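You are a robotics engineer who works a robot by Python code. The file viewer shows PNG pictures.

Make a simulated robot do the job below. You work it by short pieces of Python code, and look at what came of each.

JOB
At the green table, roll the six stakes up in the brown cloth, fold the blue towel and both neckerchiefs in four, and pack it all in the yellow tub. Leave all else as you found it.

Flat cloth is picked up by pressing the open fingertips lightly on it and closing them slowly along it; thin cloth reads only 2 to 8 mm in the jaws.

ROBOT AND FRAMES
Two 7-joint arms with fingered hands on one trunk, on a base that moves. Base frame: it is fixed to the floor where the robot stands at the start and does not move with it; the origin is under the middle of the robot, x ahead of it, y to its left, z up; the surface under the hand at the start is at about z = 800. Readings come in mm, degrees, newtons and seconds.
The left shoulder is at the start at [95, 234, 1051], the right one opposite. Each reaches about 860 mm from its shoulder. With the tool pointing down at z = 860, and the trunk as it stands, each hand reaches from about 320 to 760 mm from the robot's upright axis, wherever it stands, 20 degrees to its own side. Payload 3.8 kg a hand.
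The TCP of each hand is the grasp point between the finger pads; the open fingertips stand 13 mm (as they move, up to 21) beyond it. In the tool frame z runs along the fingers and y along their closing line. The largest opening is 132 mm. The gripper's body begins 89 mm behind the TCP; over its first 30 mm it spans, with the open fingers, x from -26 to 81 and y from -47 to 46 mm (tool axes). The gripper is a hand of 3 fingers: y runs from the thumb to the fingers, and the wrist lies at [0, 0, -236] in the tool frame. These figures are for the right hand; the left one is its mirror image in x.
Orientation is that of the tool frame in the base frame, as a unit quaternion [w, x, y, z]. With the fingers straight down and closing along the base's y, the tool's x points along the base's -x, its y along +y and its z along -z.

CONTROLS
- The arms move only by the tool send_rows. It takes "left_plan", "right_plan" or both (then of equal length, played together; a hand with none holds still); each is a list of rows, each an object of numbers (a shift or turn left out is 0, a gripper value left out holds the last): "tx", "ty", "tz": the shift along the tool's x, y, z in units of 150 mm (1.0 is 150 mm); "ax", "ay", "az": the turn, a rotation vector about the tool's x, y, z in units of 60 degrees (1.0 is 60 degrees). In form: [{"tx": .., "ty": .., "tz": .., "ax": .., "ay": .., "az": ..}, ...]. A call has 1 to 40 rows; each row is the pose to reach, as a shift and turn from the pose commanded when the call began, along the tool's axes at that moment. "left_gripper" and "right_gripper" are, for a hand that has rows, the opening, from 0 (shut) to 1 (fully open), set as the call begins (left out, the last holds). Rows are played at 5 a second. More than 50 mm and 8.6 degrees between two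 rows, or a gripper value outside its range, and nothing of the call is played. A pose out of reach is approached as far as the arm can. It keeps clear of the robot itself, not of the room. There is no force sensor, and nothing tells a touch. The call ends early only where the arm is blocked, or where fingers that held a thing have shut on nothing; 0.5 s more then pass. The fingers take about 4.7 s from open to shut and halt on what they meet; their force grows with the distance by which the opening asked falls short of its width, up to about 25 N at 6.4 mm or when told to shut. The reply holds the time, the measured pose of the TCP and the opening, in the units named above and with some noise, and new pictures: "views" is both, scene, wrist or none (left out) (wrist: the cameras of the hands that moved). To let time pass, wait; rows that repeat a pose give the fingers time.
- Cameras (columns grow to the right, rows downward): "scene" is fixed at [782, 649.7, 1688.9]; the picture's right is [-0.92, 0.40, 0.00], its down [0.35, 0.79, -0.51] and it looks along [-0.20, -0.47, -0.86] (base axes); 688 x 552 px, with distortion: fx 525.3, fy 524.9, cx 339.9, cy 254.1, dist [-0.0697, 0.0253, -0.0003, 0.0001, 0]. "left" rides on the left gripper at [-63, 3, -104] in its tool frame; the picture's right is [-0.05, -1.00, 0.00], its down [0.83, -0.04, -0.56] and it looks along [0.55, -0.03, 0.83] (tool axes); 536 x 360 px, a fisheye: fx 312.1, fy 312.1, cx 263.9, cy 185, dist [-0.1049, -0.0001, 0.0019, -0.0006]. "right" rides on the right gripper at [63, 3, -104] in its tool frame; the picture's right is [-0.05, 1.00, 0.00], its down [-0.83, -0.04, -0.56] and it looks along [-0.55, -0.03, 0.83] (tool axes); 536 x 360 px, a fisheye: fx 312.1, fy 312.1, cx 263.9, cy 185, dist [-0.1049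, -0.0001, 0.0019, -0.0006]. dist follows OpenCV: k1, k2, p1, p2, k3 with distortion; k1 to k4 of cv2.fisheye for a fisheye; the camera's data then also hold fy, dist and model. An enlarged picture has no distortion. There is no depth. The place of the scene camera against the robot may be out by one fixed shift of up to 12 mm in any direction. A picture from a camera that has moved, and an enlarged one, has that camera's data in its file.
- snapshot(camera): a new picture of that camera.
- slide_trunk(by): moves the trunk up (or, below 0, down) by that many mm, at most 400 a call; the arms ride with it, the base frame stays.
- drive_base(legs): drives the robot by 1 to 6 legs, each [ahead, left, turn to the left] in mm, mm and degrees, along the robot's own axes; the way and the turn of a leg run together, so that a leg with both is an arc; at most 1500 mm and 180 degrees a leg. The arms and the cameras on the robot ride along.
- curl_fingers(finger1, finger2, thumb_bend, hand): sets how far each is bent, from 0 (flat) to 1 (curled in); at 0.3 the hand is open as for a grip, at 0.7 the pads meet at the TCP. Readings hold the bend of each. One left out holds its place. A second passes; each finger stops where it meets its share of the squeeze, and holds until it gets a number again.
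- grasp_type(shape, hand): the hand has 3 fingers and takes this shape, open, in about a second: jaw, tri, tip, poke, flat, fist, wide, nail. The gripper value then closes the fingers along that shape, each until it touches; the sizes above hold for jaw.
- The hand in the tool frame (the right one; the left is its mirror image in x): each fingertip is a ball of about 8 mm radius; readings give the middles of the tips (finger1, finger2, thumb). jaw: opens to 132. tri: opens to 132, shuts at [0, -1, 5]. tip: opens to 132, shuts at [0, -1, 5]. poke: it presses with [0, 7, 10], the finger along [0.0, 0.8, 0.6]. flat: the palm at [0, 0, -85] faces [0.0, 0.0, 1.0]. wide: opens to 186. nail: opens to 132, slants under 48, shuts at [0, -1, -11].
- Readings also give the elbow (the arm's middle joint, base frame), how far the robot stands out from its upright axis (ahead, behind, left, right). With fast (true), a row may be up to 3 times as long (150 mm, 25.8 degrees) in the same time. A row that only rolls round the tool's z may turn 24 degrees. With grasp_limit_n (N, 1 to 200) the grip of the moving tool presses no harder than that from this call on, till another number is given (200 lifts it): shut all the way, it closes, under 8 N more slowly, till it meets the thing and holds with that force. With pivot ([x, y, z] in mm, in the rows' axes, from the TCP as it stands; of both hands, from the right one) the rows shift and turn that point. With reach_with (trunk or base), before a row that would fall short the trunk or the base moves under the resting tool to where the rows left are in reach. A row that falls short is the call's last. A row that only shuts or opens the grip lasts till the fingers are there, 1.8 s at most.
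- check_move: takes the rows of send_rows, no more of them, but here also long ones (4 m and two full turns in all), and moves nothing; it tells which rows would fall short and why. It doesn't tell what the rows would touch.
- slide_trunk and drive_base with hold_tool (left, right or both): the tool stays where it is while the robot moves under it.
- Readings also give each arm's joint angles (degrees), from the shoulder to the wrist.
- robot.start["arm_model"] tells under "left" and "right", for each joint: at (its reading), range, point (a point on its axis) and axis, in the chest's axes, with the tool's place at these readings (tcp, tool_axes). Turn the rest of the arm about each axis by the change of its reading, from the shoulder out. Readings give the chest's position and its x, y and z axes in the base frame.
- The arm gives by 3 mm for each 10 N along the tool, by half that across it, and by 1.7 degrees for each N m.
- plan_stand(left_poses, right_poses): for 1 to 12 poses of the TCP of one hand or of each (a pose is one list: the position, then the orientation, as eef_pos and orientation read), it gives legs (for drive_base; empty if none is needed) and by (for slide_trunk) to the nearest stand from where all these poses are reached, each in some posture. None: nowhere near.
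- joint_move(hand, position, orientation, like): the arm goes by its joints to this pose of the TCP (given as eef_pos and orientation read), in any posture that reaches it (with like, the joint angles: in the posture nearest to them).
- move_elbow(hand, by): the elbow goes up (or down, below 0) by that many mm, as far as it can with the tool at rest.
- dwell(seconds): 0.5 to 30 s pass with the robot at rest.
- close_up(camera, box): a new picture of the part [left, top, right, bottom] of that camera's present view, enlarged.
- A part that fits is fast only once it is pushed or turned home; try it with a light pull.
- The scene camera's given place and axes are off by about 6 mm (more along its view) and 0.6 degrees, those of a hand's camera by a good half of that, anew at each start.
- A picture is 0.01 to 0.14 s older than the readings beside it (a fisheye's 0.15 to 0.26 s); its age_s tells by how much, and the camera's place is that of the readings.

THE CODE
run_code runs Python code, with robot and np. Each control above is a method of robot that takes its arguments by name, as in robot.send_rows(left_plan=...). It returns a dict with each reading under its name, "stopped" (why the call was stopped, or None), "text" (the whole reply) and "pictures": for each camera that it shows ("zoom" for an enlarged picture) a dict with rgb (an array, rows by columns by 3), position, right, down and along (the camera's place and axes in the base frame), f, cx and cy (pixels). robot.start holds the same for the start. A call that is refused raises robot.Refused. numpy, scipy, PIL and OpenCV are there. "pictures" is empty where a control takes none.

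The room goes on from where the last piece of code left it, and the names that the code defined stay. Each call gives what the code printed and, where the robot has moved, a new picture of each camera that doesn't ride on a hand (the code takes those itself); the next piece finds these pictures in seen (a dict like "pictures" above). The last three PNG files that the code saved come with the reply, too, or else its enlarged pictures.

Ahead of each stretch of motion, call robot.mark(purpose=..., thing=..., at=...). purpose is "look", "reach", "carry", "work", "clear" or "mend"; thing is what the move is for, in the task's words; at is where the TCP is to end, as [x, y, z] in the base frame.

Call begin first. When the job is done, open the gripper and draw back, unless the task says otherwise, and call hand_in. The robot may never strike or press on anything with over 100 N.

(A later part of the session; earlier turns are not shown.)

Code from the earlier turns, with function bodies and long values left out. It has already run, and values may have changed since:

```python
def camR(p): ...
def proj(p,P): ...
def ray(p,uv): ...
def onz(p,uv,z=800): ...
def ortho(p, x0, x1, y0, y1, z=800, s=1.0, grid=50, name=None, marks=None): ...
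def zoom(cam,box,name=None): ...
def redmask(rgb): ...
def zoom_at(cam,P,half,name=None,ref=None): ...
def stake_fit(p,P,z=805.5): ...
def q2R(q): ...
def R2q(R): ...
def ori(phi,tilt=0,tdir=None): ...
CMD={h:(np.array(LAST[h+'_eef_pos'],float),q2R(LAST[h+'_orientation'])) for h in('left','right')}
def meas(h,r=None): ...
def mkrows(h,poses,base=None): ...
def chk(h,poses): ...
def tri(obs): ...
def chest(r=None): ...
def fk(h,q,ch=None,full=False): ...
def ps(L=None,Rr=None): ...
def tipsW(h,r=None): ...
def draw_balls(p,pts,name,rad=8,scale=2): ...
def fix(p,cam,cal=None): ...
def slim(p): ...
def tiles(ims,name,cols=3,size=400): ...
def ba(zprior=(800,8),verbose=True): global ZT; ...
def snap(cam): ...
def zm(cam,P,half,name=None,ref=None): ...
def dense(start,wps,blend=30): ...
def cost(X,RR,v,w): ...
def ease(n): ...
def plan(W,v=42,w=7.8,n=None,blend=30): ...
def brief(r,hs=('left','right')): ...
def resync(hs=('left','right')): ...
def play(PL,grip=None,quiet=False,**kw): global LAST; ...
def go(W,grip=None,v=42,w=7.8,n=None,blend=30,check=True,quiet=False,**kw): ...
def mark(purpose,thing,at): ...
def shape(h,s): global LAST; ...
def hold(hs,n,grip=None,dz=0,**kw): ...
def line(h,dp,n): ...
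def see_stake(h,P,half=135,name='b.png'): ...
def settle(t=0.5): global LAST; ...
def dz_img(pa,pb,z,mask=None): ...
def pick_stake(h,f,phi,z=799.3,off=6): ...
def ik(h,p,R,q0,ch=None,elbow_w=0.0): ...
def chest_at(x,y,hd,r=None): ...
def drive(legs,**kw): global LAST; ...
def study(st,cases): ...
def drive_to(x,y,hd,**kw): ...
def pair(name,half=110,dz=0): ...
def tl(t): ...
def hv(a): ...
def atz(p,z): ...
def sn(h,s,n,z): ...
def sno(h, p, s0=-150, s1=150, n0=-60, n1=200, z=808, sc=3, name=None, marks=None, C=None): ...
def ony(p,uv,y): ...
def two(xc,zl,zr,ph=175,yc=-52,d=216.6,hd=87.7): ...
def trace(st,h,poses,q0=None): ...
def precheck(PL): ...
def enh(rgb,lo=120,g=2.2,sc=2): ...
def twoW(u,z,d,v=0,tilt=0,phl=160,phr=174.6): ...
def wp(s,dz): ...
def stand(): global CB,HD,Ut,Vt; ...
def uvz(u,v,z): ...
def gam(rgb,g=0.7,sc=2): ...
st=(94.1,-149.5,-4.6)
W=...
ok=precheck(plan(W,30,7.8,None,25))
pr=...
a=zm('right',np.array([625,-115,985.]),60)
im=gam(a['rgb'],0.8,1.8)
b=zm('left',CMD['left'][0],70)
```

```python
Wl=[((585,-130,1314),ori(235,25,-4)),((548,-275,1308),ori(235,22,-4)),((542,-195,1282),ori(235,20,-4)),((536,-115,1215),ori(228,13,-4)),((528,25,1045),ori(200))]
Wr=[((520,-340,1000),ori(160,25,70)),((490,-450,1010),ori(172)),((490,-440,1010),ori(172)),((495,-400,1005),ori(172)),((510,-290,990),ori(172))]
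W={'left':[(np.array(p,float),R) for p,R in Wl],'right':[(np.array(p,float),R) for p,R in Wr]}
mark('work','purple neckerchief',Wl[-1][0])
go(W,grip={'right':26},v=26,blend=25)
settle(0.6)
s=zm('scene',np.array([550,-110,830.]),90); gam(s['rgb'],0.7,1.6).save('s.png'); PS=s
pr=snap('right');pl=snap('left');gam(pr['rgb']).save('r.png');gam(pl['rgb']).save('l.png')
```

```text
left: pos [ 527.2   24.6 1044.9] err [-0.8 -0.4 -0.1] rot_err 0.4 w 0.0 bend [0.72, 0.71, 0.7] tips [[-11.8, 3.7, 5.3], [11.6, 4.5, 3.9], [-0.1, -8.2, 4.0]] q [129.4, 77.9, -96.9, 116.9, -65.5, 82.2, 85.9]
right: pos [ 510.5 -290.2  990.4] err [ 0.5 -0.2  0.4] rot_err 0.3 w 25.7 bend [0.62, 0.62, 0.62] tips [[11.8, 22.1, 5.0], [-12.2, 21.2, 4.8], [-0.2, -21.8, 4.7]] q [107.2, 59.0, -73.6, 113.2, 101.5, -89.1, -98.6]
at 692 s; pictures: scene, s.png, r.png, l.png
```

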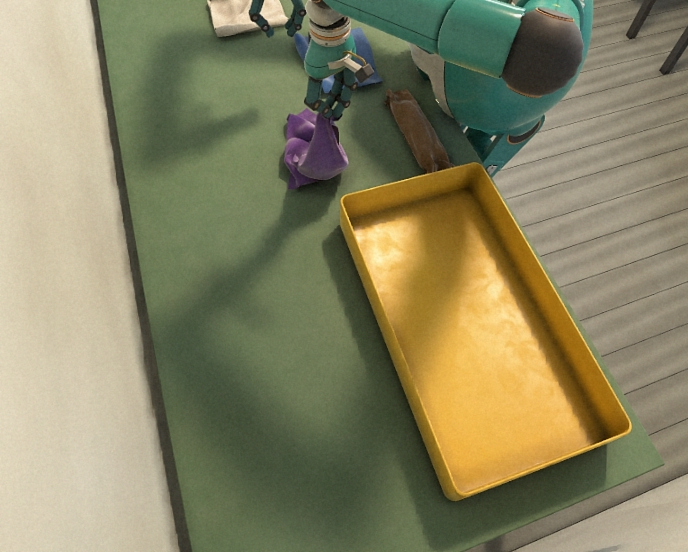

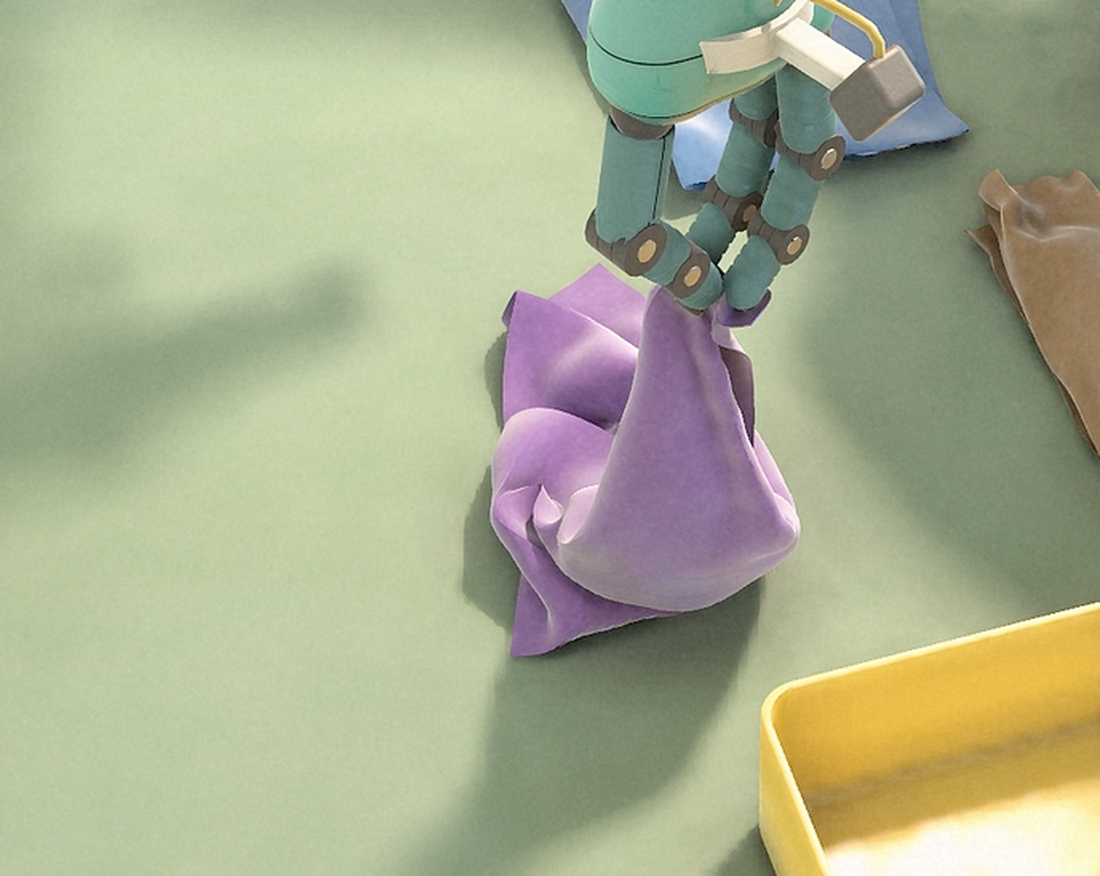

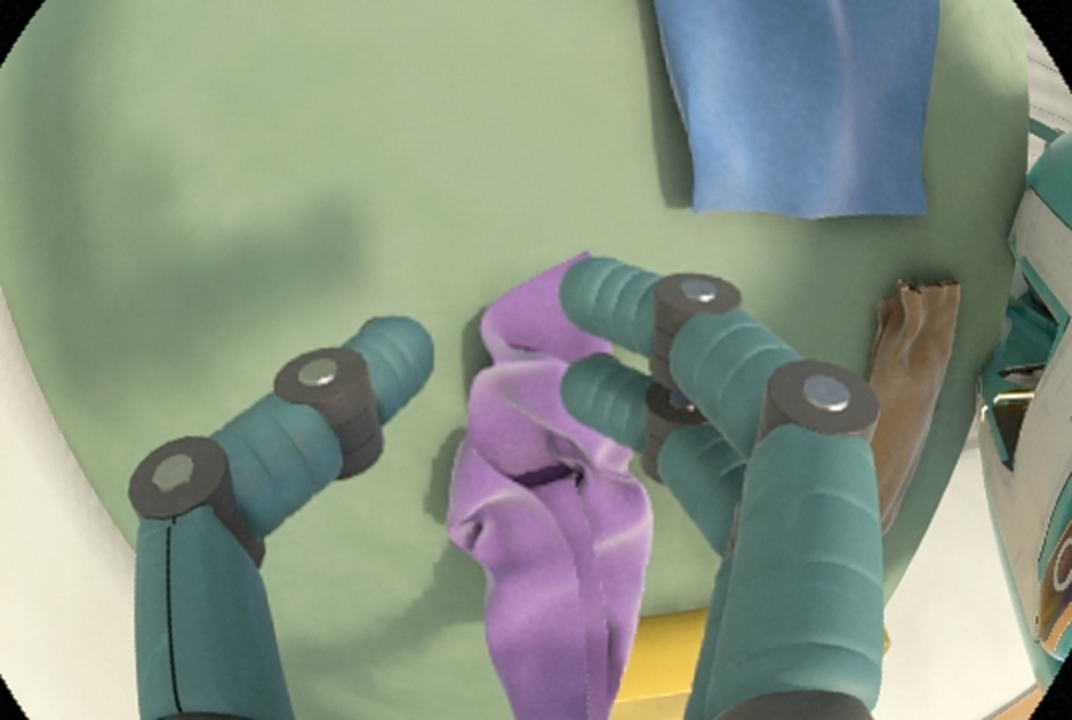

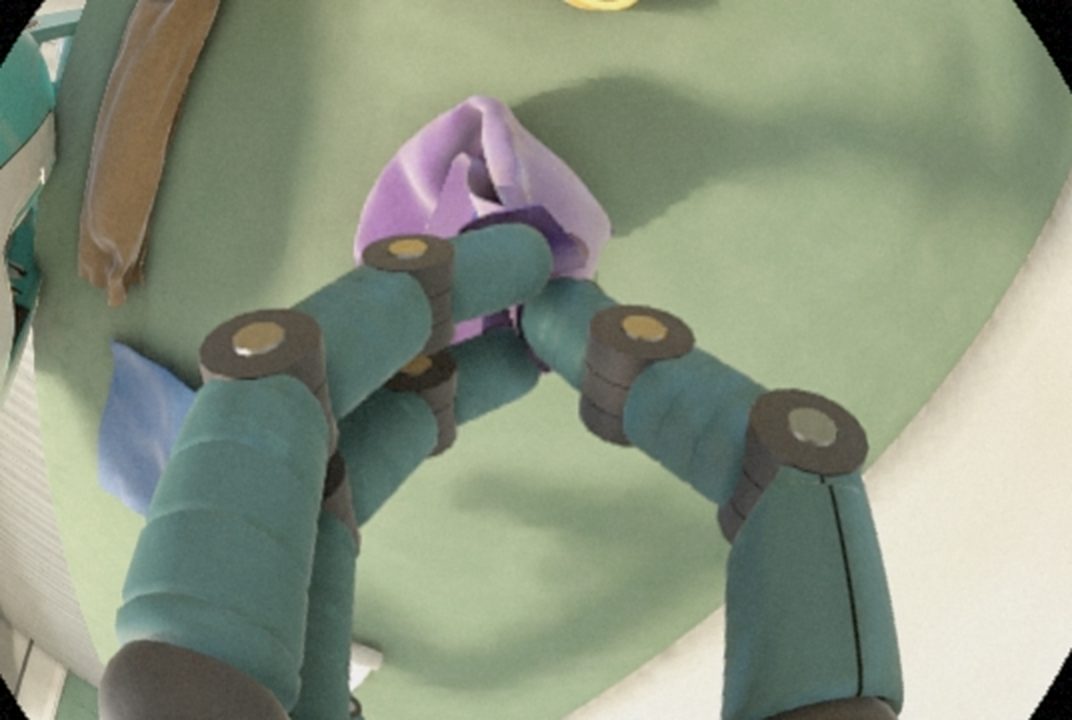

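```python
a=zm('right',np.array([525,-60,835.]),62); PRa=a; gam(a['rgb'],0.85,1.9).rotate(180).save('a.png')
b=zm('right',np.array([510,-45,835.]),28); PRb=b; gam(b['rgb'],0.8,1.9).rotate(180).save('b.png')
c=zm('scene',np.array([550,-60,830.]),46); PSc=c; gam(c['rgb'],0.7,1.6).save('c.png')
```

```text
at 692 s; pictures: a.png, b.png, c.png
```

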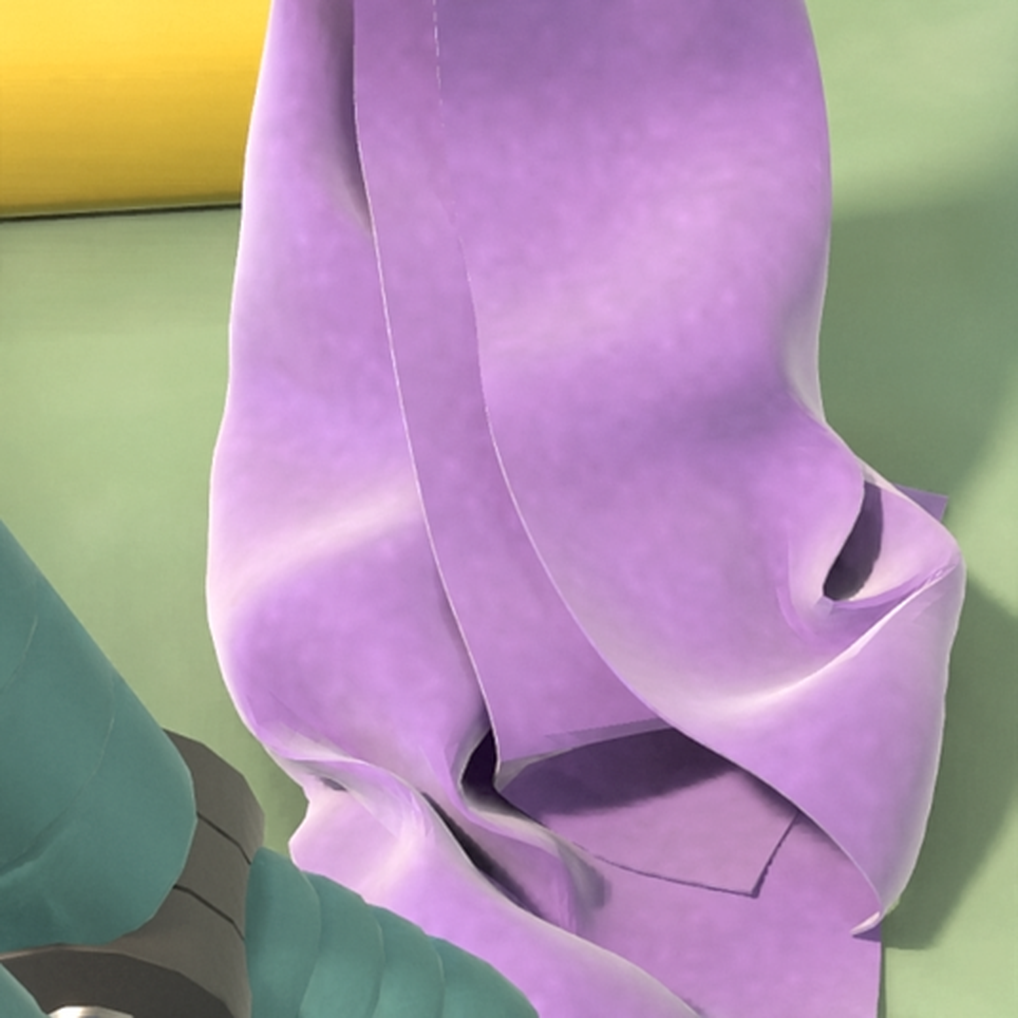

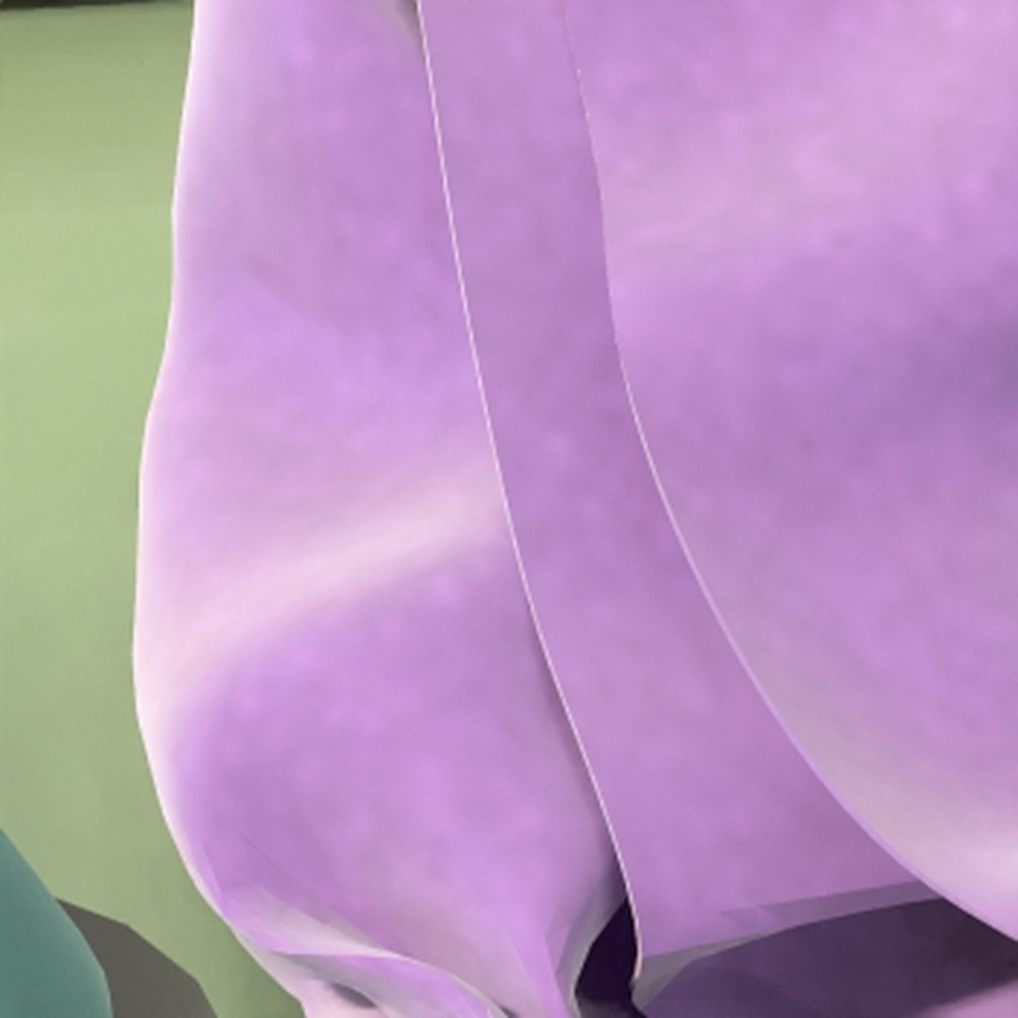

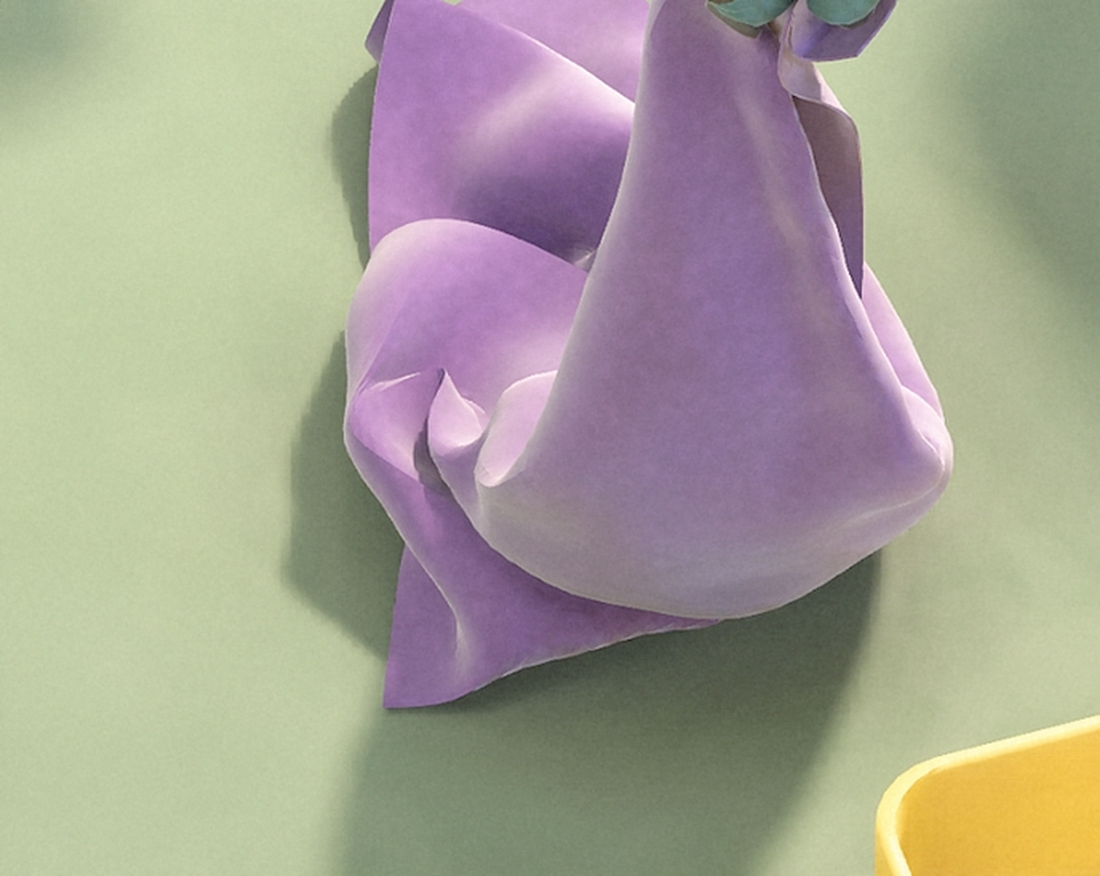

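```python
def r180(uv,sc=1.9,n=536): return n-np.array(uv,float)/sc
for k,uv in {'Atip':(853,935),'Abend':(885,912),'e1':(800,810),'e2':(680,730),'e3':(600,660),'far1':(920,850),'far2':(945,720),'far3':(962,560),'F':(755,895),'Fm':(880,1000)}.items():
    print(k,[onz(PRa,r180(uv),z)[0][:2].round(0).tolist() for z in (806,820,835,850,865)])
for k,uv in {'top':(440,220),'l':(370,265),'l2':(347,340),'l3':(347,430),'r':(588,272),'c':(387,707)}.items():
    print(k,[onz(PSc,np.array(uv)/1.6,z)[0][:2].round(0).tolist() for z in (806,820,835,850,865)])
```

```text
Atip [[568.0, -130.0], [564.0, -140.0], [560.0, -152.0], [556.0, -164.0], [552.0, -176.0]]
Abend [[574.0, -126.0], [570.0, -137.0], [566.0, -149.0], [562.0, -161.0], [558.0, -173.0]]
e1 [[565.0, -100.0], [562.0, -113.0], [558.0, -126.0], [554.0, -139.0], [550.0, -153.0]]
e2 [[548.0, -77.0], [546.0, -91.0], [543.0, -105.0], [540.0, -120.0], [537.0, -134.0]]
e3 [[537.0, -57.0], [535.0, -71.0], [533.0, -87.0], [530.0, -102.0], [528.0, -118.0]]
far1 [[584.0, -113.0], [579.0, -125.0], [575.0, -138.0], [570.0, -150.0], [565.0, -163.0]]
far2 [[596.0, -84.0], [591.0, -97.0], [586.0, -111.0], [580.0, -125.0], [575.0, -139.0]]
far3 [[610.0, -43.0], [605.0, -58.0], [598.0, -75.0], [592.0, -91.0], [586.0, -107.0]]
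F [[553.0, -118.0], [550.0, -129.0], [547.0, -142.0], [544.0, -154.0], [541.0, -166.0]]
Fm [[569.0, -144.0], [565.0, -154.0], [561.0, -165.0], [557.0, -176.0], [553.0, -187.0]]
top [[542.0, -155.0], [546.0, -142.0], [550.0, -128.0], [554.0, -115.0], [559.0, -101.0]]
l [[563.0, -148.0], [566.0, -135.0], [570.0, -122.0], [574.0, -109.0], [578.0, -95.0]]
l2 [[576.0, -128.0], [579.0, -116.0], [583.0, -103.0], [586.0, -90.0], [590.0, -77.0]]
l3 [[586.0, -103.0], [589.0, -91.0], [592.0, -78.0], [596.0, -65.0], [599.0, -53.0]]
r [[516.0, -125.0], [521.0, -113.0], [525.0, -100.0], [530.0, -87.0], [534.0, -74.0]]
c [[606.0, -24.0], [609.0, -13.0], [612.0, -2.0], [615.0, 10.0], [618.0, 21.0]]
at 692 s; pictures: none, as the robot has not moved
```

```python
RA=ori(195)
mark('reach','purple neckerchief',[568,-112,832])
go({'right':[(np.array([555,-170,930.]),ori(188)),(np.array([568,-112,885.]),RA)]},grip={'right':54},v=34,blend=20)
settle()
a2=zm('right',np.array([565,-112,830.]),105); gam(a2['rgb'],0.85,1.9).rotate(180).save('a.png')
ortho(a2,490,640,-190,-40,832,6,10,'o.png',marks=tipsW('right'))
print(tipsW('right').round(0),a2['position'])
```

```text
right: pos [ 568.1 -112.4  884.5] err [ 0.1 -0.4 -0.5] rot_err 0.4 w 53.6 bend [0.54, 0.54, 0.54] tips [[12.2, 34.4, 4.4], [-12.1, 35.5, 5.5], [-0.5, -35.7, 3.8]] q [105.8, 22.9, -80.7, 79.9, 91.5, -83.2, -121.0]
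[[ 538. -134.  880.]
 [ 531. -110.  879.]
 [ 602. -103.  881.]] [ 577.6 -178.8  988.7]
at 695 s; pictures: scene, a.png, o.png
```

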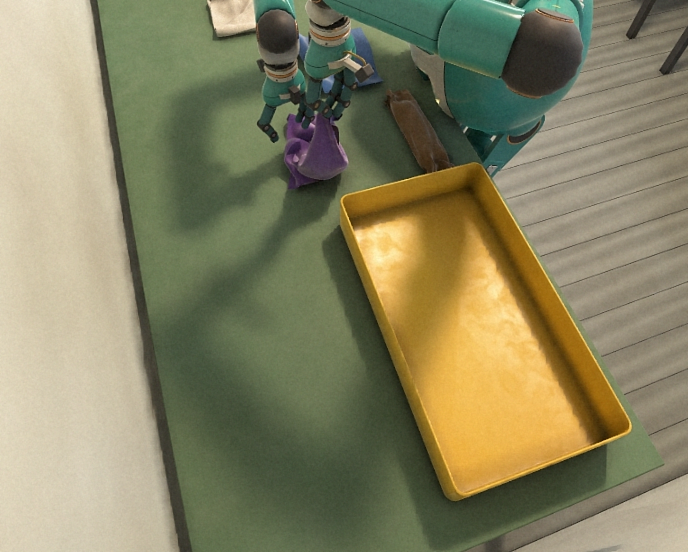

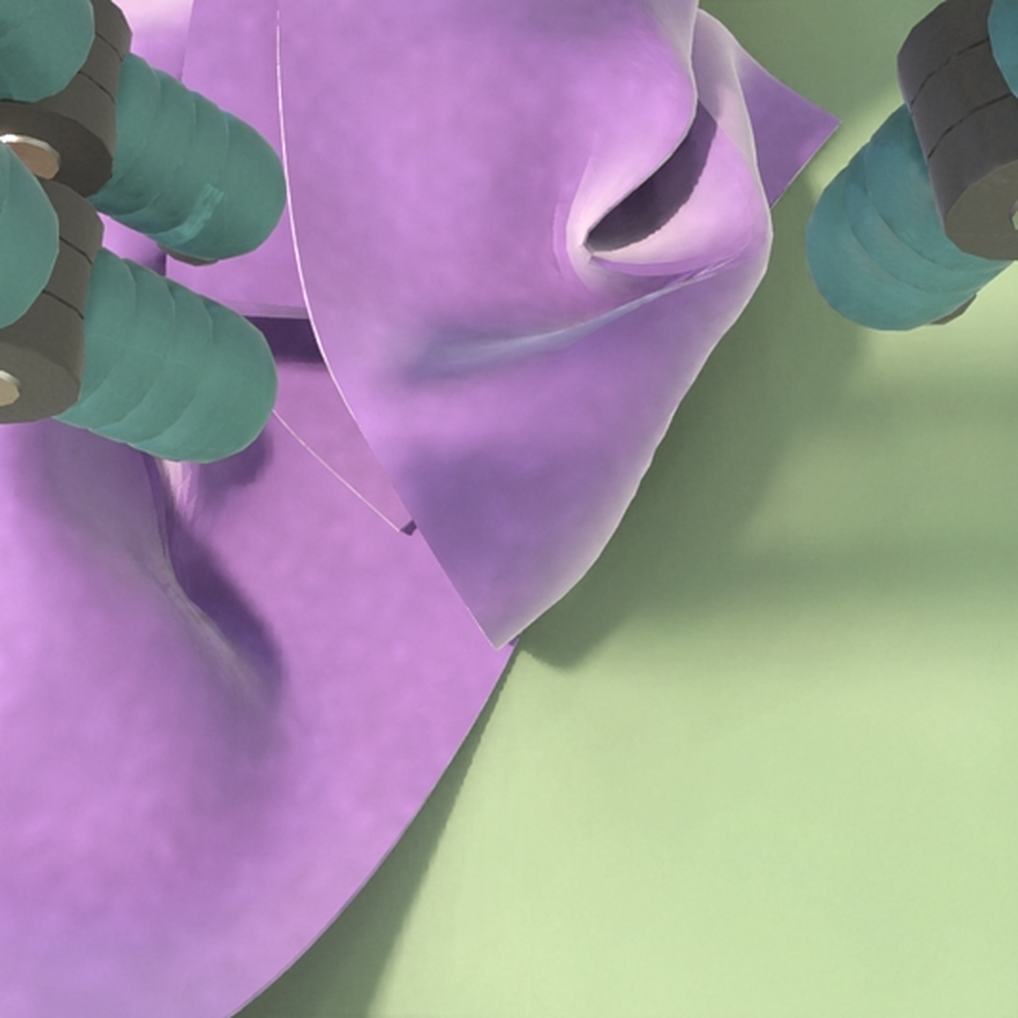

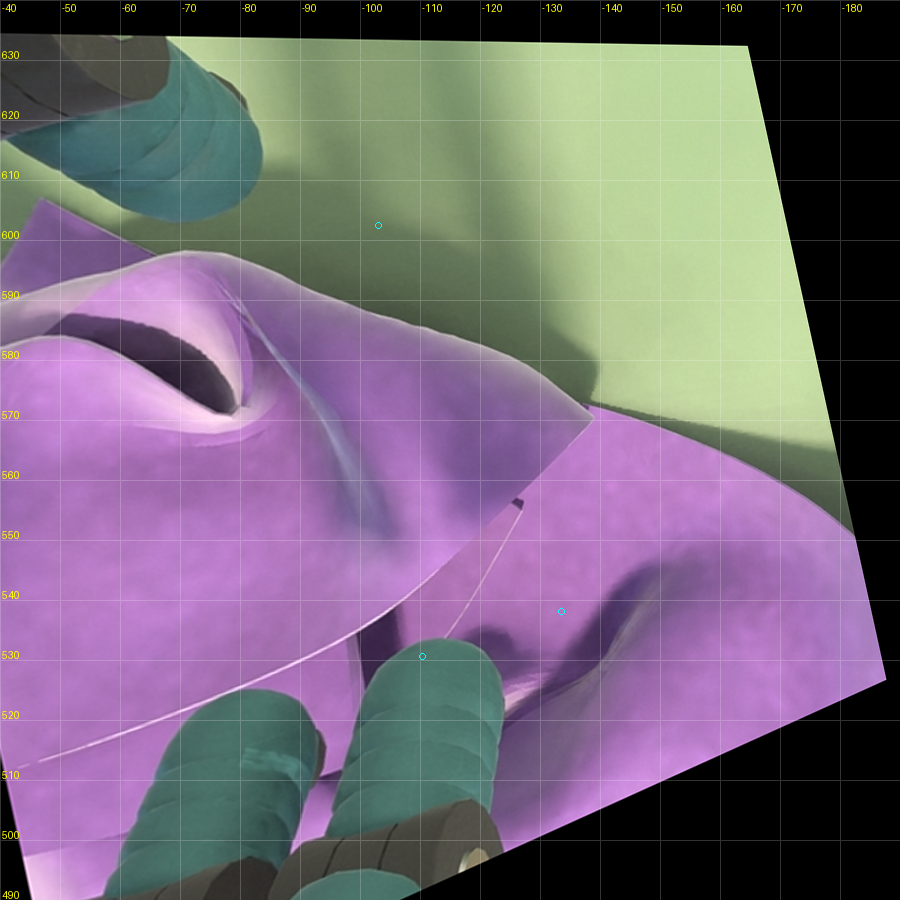

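```python
for k,(u1,u2) in {'bend':((885,912),(500,648)),'tip':((853,935),(515,640)),'F':((755,895),(405,533)),'cusp':((828,597),(588,248)),'c':((947,497),(838,123))}.items():
    print(k,tri([(PRa,r180(u1)),(a2,r180(u2))]))
def curve3(p1,c1,p2,c2):
    from scipy.interpolate import interp1d
    c2=np.array(c2,float); t=np.arange(len(c2)); f=interp1d(t,c2,axis=0); tt=np.linspace(0,len(c2)-1,200)
    for u in c1:
        best=min((tri([(p1,r180(u)),(p2,r180(f(x)))]) for x in tt),key=lambda r:r[1][0]); print(u,best[0].round(0),round(best[1][0],1))
curve3(PRa,[(560,595),(620,682),(680,732),(740,768),(800,812),(850,862)],a2,[(278,0),(287,180),(305,300),(330,380),(365,440),(415,523),(465,600),(500,648)])
```

```text
bend (array([ 570.4, -135.5,  818.8]), [0.4667326441164355, 0.4667326441163689])
tip (array([ 569.8, -129. ,  804. ]), [1.6935260628021913, 1.6935260628021598])
F (array([ 552.6, -119.6,  808.6]), [0.4525462785628974, 0.45254627856287205])
cusp (array([571.9, -84. , 839.7]), [0.30605476229711226, 0.3060547622971172])
c (array([610.7, -28.2, 809.1]), [0.36286495276914077, 0.3628649527690301])
(560, 595) [527. -82. 846.] 0.1
(620, 682) [534. -99. 841.] 0.0
(680, 732) [ 541. -111.  841.] 0.1
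(740, 768) [ 550. -120.  840.] 0.1
(800, 812) [ 558. -127.  836.] 0.0
(850, 862) [ 565. -133.  829.] 0.0
at 695 s; pictures: none, as the robot has not moved
```

```python
mark('reach','purple neckerchief',[579,-114,829])
go({'right':[(np.array([572,-127,860.]),RA),(np.array([572,-127,830.]),RA)]},v=16,blend=8)
n=8
PL={'right':[(np.array([572,-127,830.])+np.array([7,13,-1.])*min(1,(i+1)/n),ori(195-15*min(1,(i+1)/n))) for i in range(n+4)]}
play(PL,{'right':0})
settle()
a3=zm('right',CMD['right'][0],105); gam(a3['rgb'],0.85,1.9).rotate(180).save('a.png')
```

```text
right: pos [ 571.7 -128.1  830. ] err [-0.3 -1.1  0. ] rot_err 0.3 w 53.6 bend [0.54, 0.54, 0.54] tips [[12.2, 34.4, 4.4], [-12.1, 35.5, 5.5], [-0.5, -35.7, 3.8]] q [100.4, 22.9, -83.2, 79.3, 87.0, -79.2, -122.2]
right: pos [ 579.3 -114.5  829. ] err [ 0.3 -0.5  0. ] rot_err 0.1 w 0.0 bend [0.71, 0.71, 0.7] tips [[11.6, 6.2, 7.4], [-11.6, 4.5, 5.9], [0.3, -7.4, 5.2]] q [101.1, 20.2, -83.6, 75.0, 87.8, -78.6, -108.7]
at 700 s; pictures: scene, a.png
```

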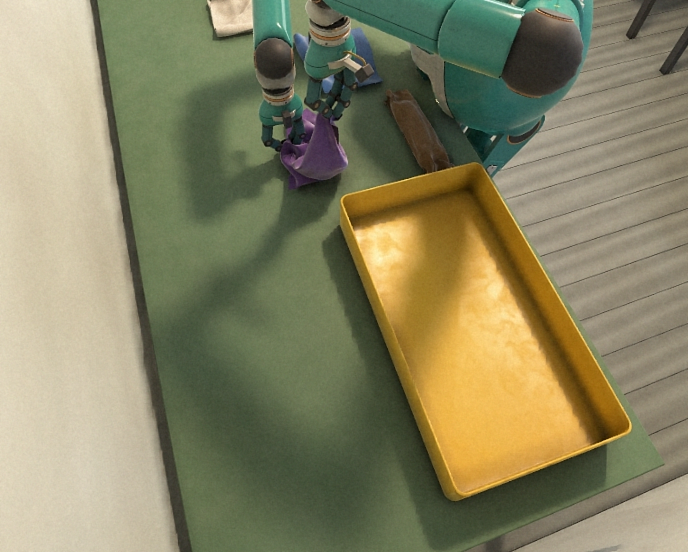

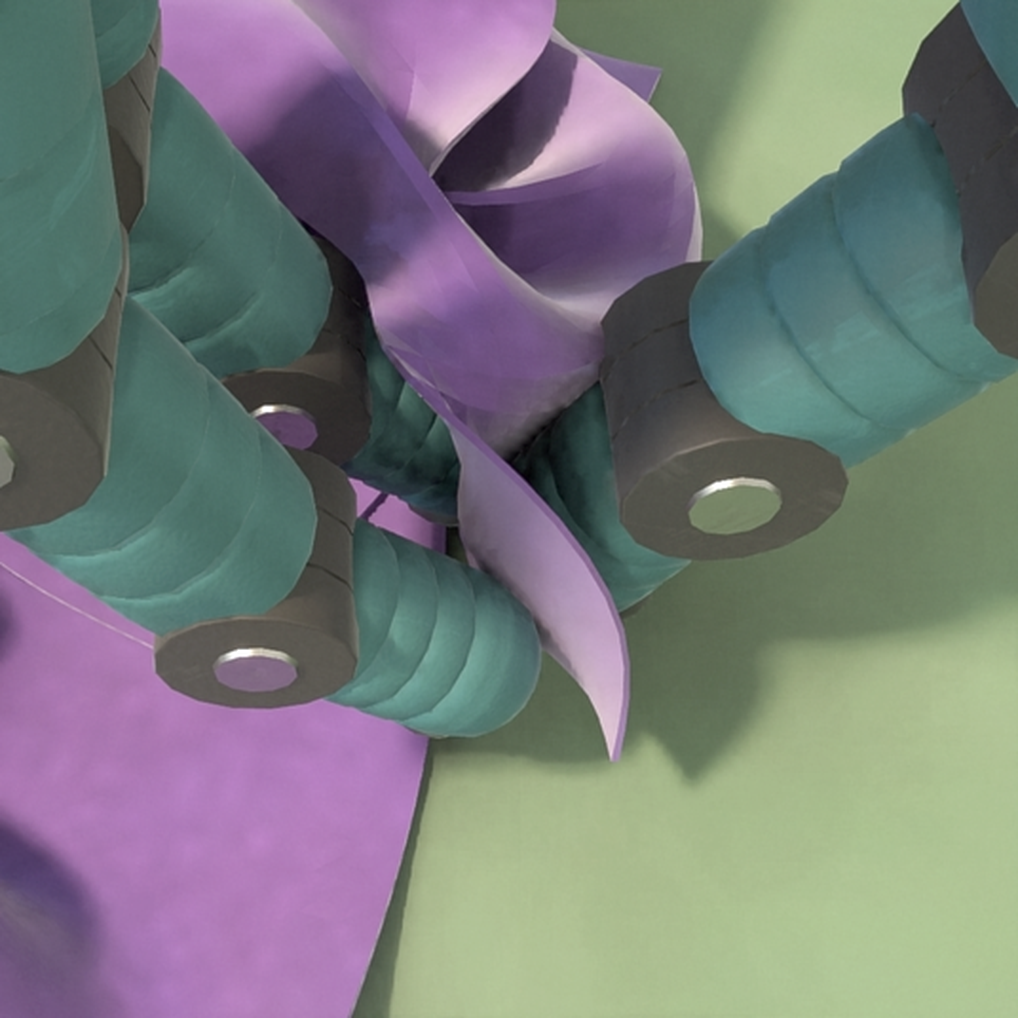

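```python
stand()
def side(u,z,d,vc=50,tilt=0,phl=170,phr=175.4,dzl=0):
    return {'left':(uvz(u,vc+d/2,z+dzl),ori(phl,tilt,HD)),'right':(uvz(u+3,vc-d/2,z+3),ori(phr,tilt,HD))}
E=side(375,1215,282)
W={'left':[(np.array([526,24,1055.]),ori(198)),(np.array([518,22,1100.]),ori(190)),(np.array([495,18,1165.]),ori(178)),E['left']],
   'right':[(np.array([578,-120,870.]),ori(180)),(np.array([555,-170,980.]),ori(178)),(np.array([500,-245,1135.]),ori(176)),E['right']]}
print(E['left'][0],E['right'][0])
mark('work','purple neckerchief',E['right'][0])
go(W,v=28,blend=25)
settle(1.0)
s=zm('scene',np.array([470,-120,980.]),140); gam(s['rgb'],0.7,1.6).save('s.png'); PS=s
pr=snap('right');pl=snap('left');gam(pr['rgb']).save('r.png');gam(pl['rgb']).save('l.png')
```

```text
[ 483.2   10.8 1215. ] [ 463.6 -270.5 1218. ]
left: pos [ 482.7   10.2 1214.7] err [-0.5 -0.6 -0.3] rot_err 0.2 w 0.0 bend [0.72, 0.71, 0.7] tips [[-11.8, 3.7, 5.3], [11.6, 4.5, 3.9], [-0.1, -8.2, 4.0]] q [143.9, 75.6, -85.4, 105.0, -49.5, 104.2, 58.6]
right: pos [ 463.5 -271.4 1217.4] err [-0.1 -0.9 -0.6] rot_err 0.3 w 0.0 bend [0.71, 0.72, 0.7] tips [[12.4, 5.1, 5.7], [-11.6, 2.9, 5.9], [0.4, -5.4, 4.2]] q [135.6, 59.2, -70.5, 98.6, 127.3, -106.7, -102.9]
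at 706 s; pictures: scene, s.png, r.png, l.png
```

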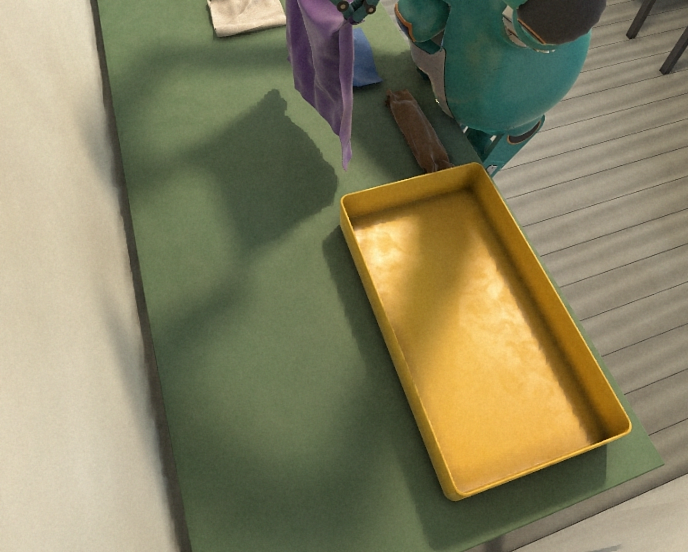

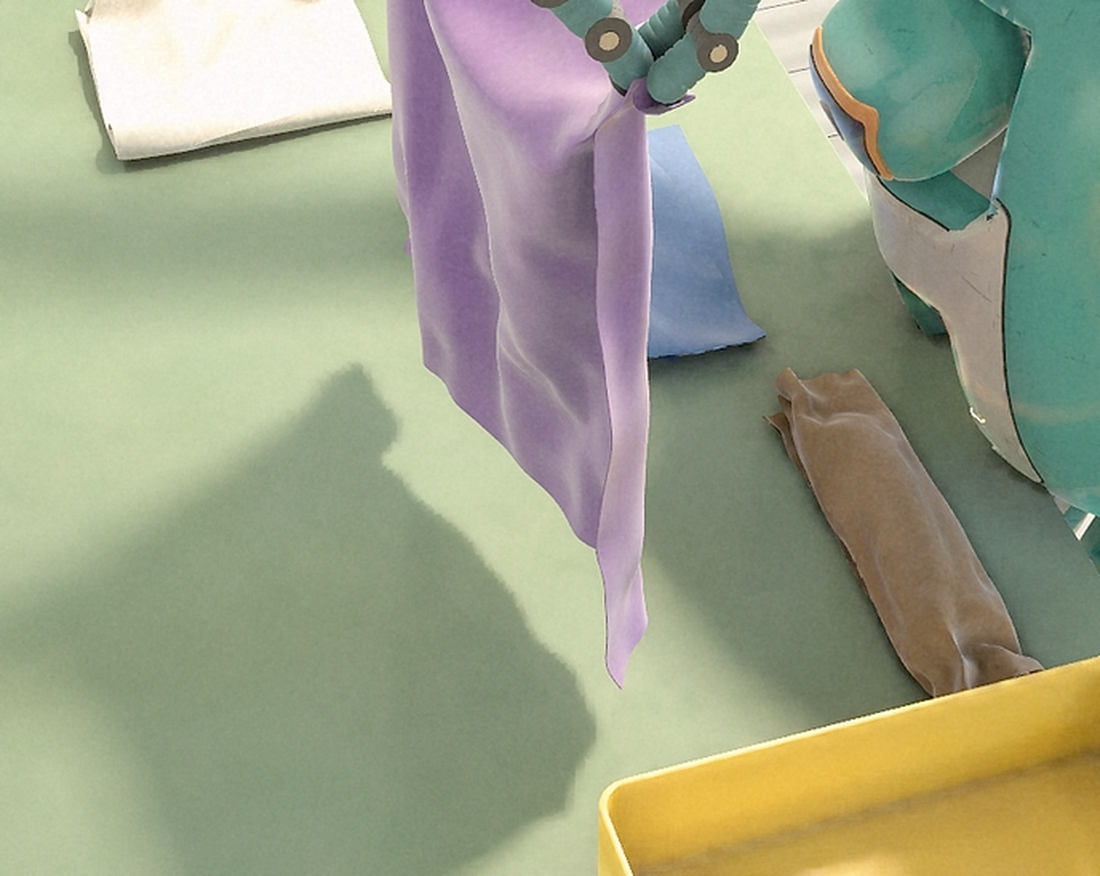

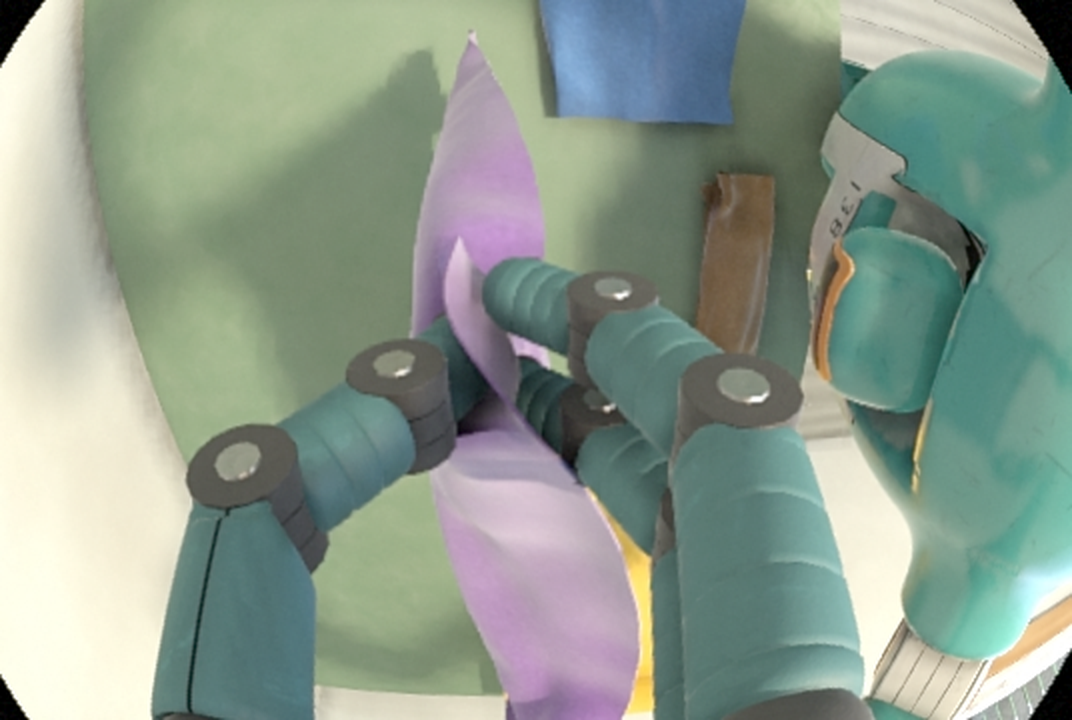

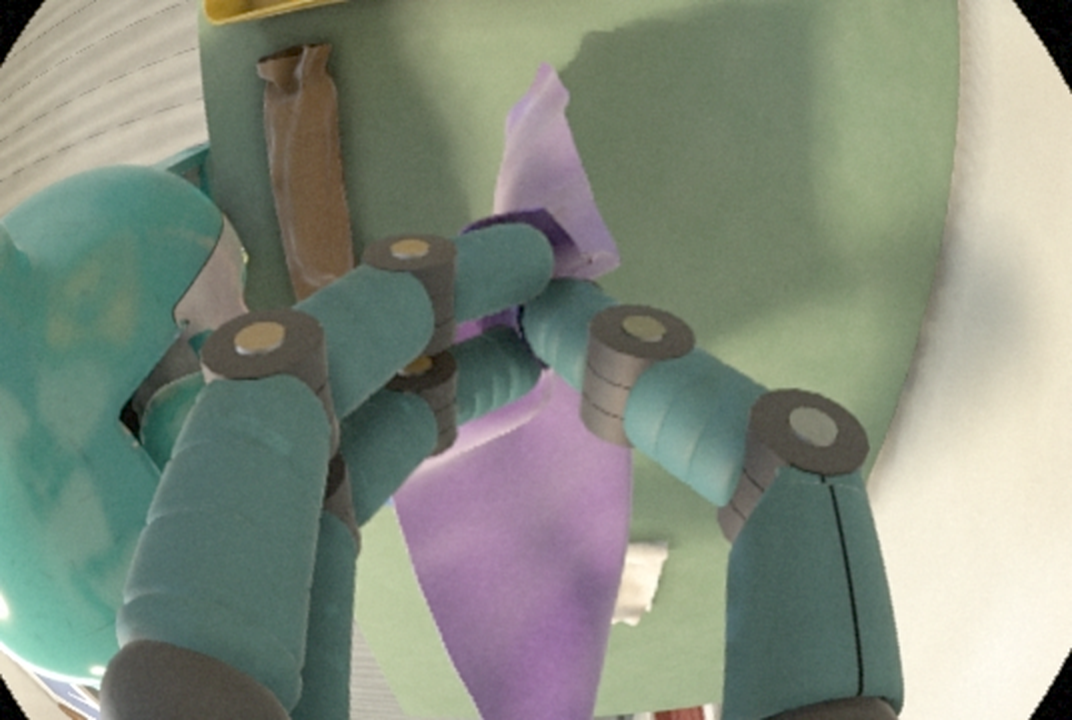

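```python
E=side(375,1215,310)
mark('work','purple neckerchief',E['right'][0])
go({h:[E[h]] for h in E},v=6,n=3)
settle(1.0)
s=zm('scene',np.array([470,-120,980.]),140); gam(s['rgb'],0.7,1.6).save('s.png'); PS=s
pr=snap('right');pl=snap('left');gam(pr['rgb']).save('r.png');gam(pl['rgb']).save('l.png')
```

```text
left: pos [ 484.1   24.5 1214.8] err [-0.2 -0.3 -0.2] rot_err 0.2 w 0.0 bend [0.72, 0.71, 0.7] tips [[-11.8, 3.7, 5.3], [11.6, 4.5, 3.9], [-0.1, -8.2, 4.0]] q [143.5, 77.7, -85.1, 105.4, -50.1, 105.2, 57.1]
right: pos [ 463.  -285.8 1218.1] err [ 0.5 -1.3  0.1] rot_err 0.3 w 0.0 bend [0.71, 0.72, 0.7] tips [[12.4, 5.1, 5.7], [-11.6, 2.9, 5.9], [0.4, -5.4, 4.2]] q [134.8, 61.3, -69.9, 99.5, 127.2, -107.5, -103.9]
at 709 s; pictures: scene, s.png, r.png, l.png
```

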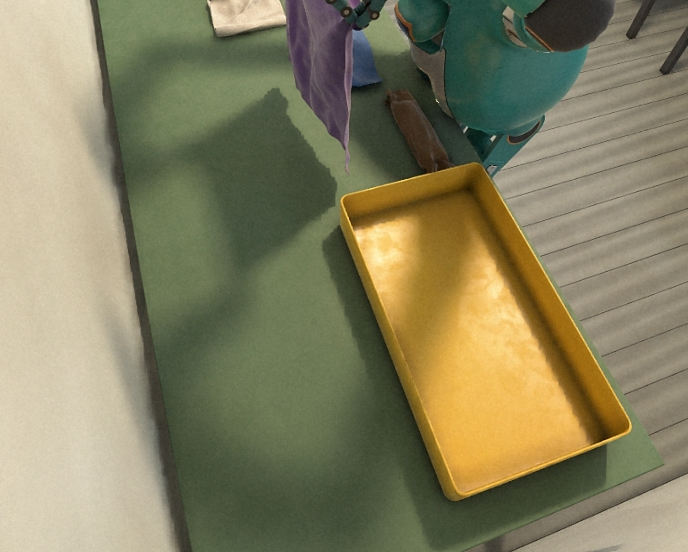

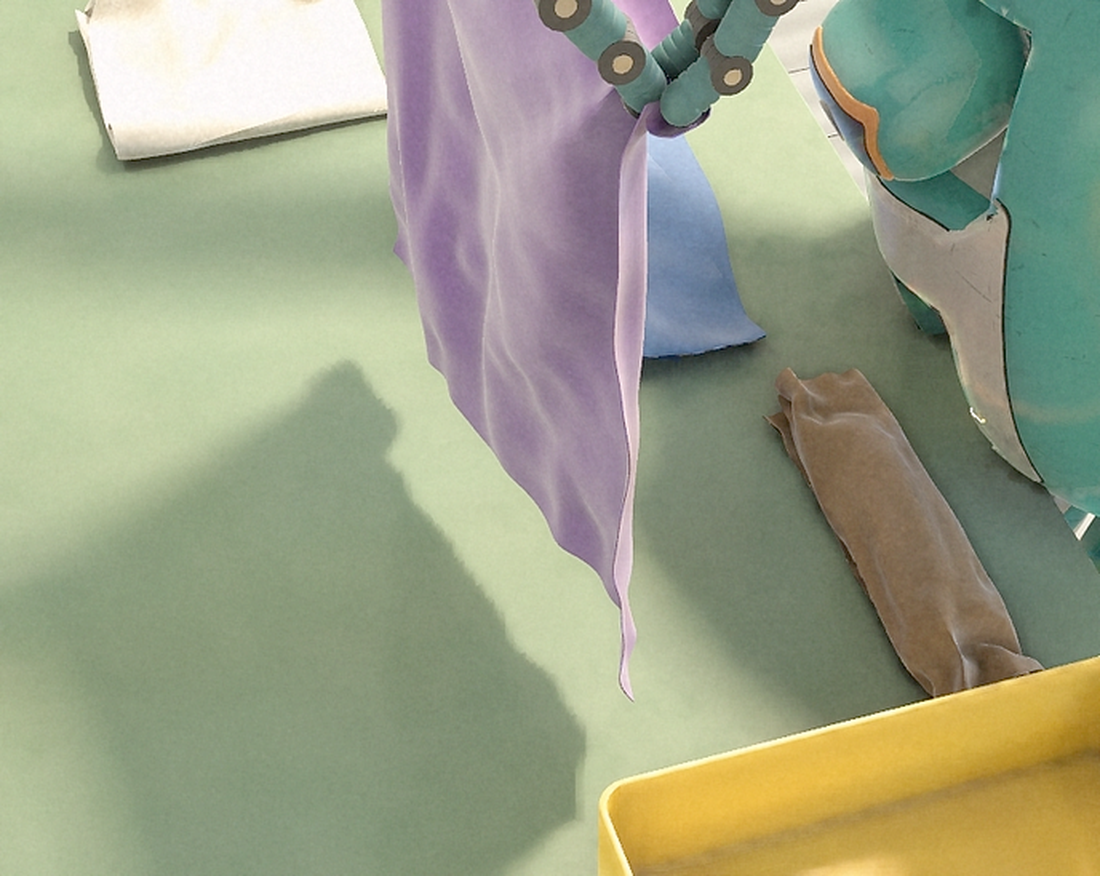

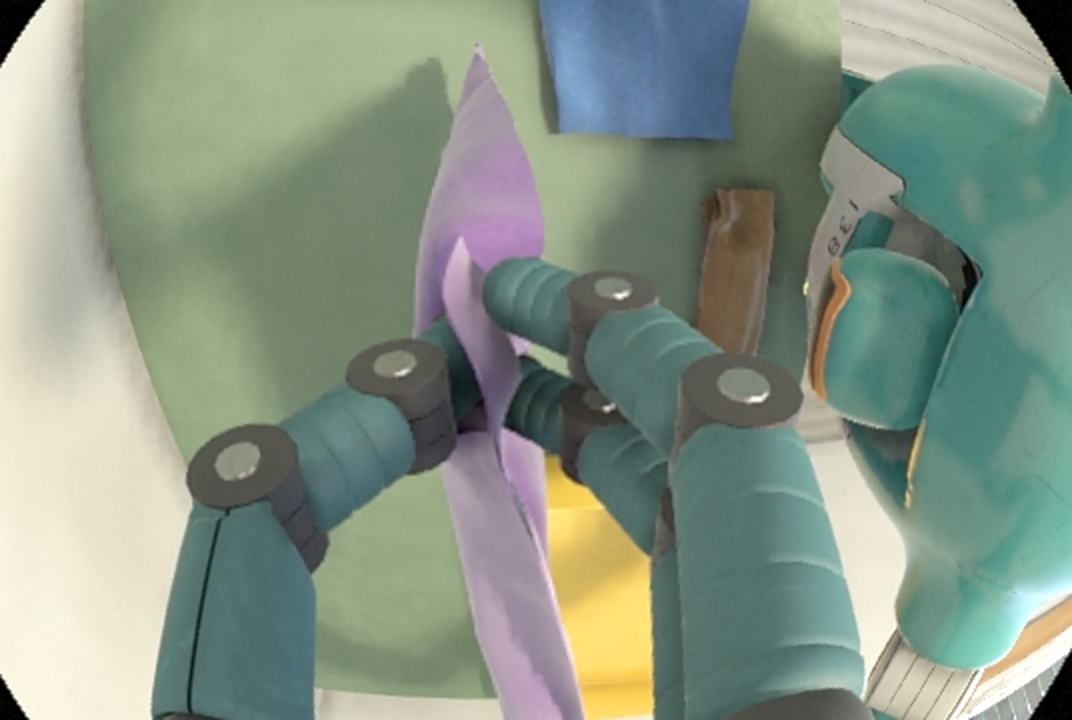

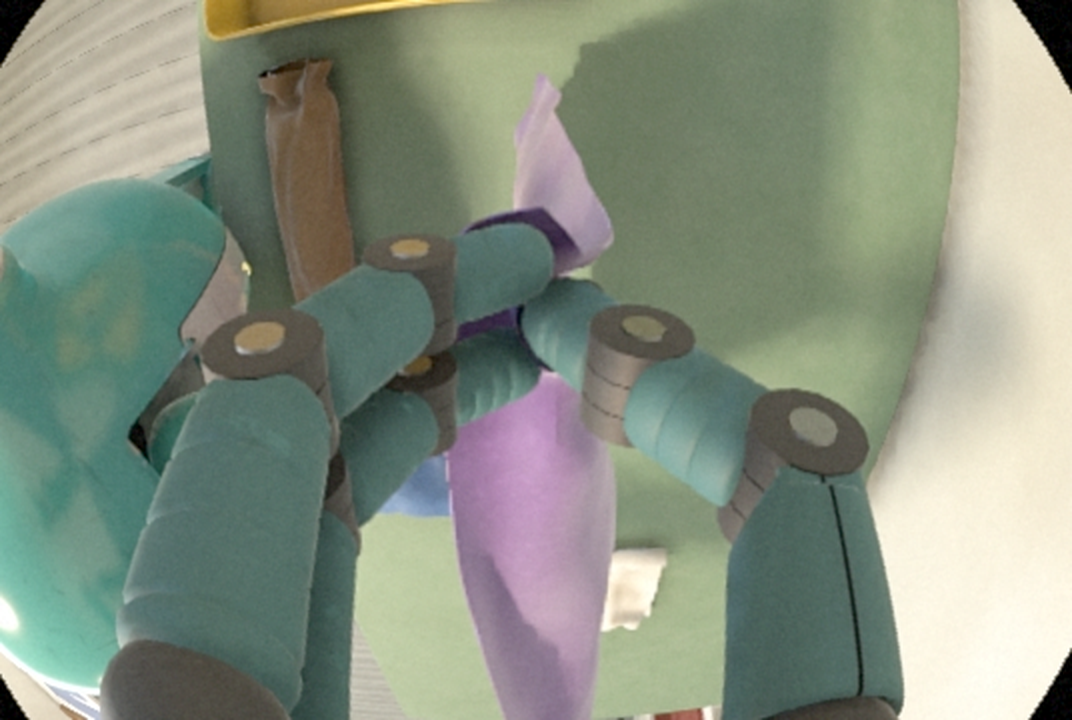

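```python
print(tri([(PS,np.array([632,700])/1.6),(pl,np.array([541,74])/2.)]))
print(tri([(PS,np.array([393,250])/1.6),(pr,np.array([478,45])/2.)]))
a=zm('left',CMD['left'][0]+[0,0,-5],60); gam(a['rgb'],0.7,1.4).save('a.png')
b=zm('scene',CMD['left'][0]+[0,0,-20],30); gam(b['rgb'],0.7,1.3).save('b.png')
```

```text
(array([495.5,  36.7, 868.5]), [0.7136408045994836, 0.7136408045994921])
(array([ 484.8, -334.8,  872. ]), [0.29578260874644924, 0.2957826087463794])
at 709 s; pictures: a.png, b.png
```

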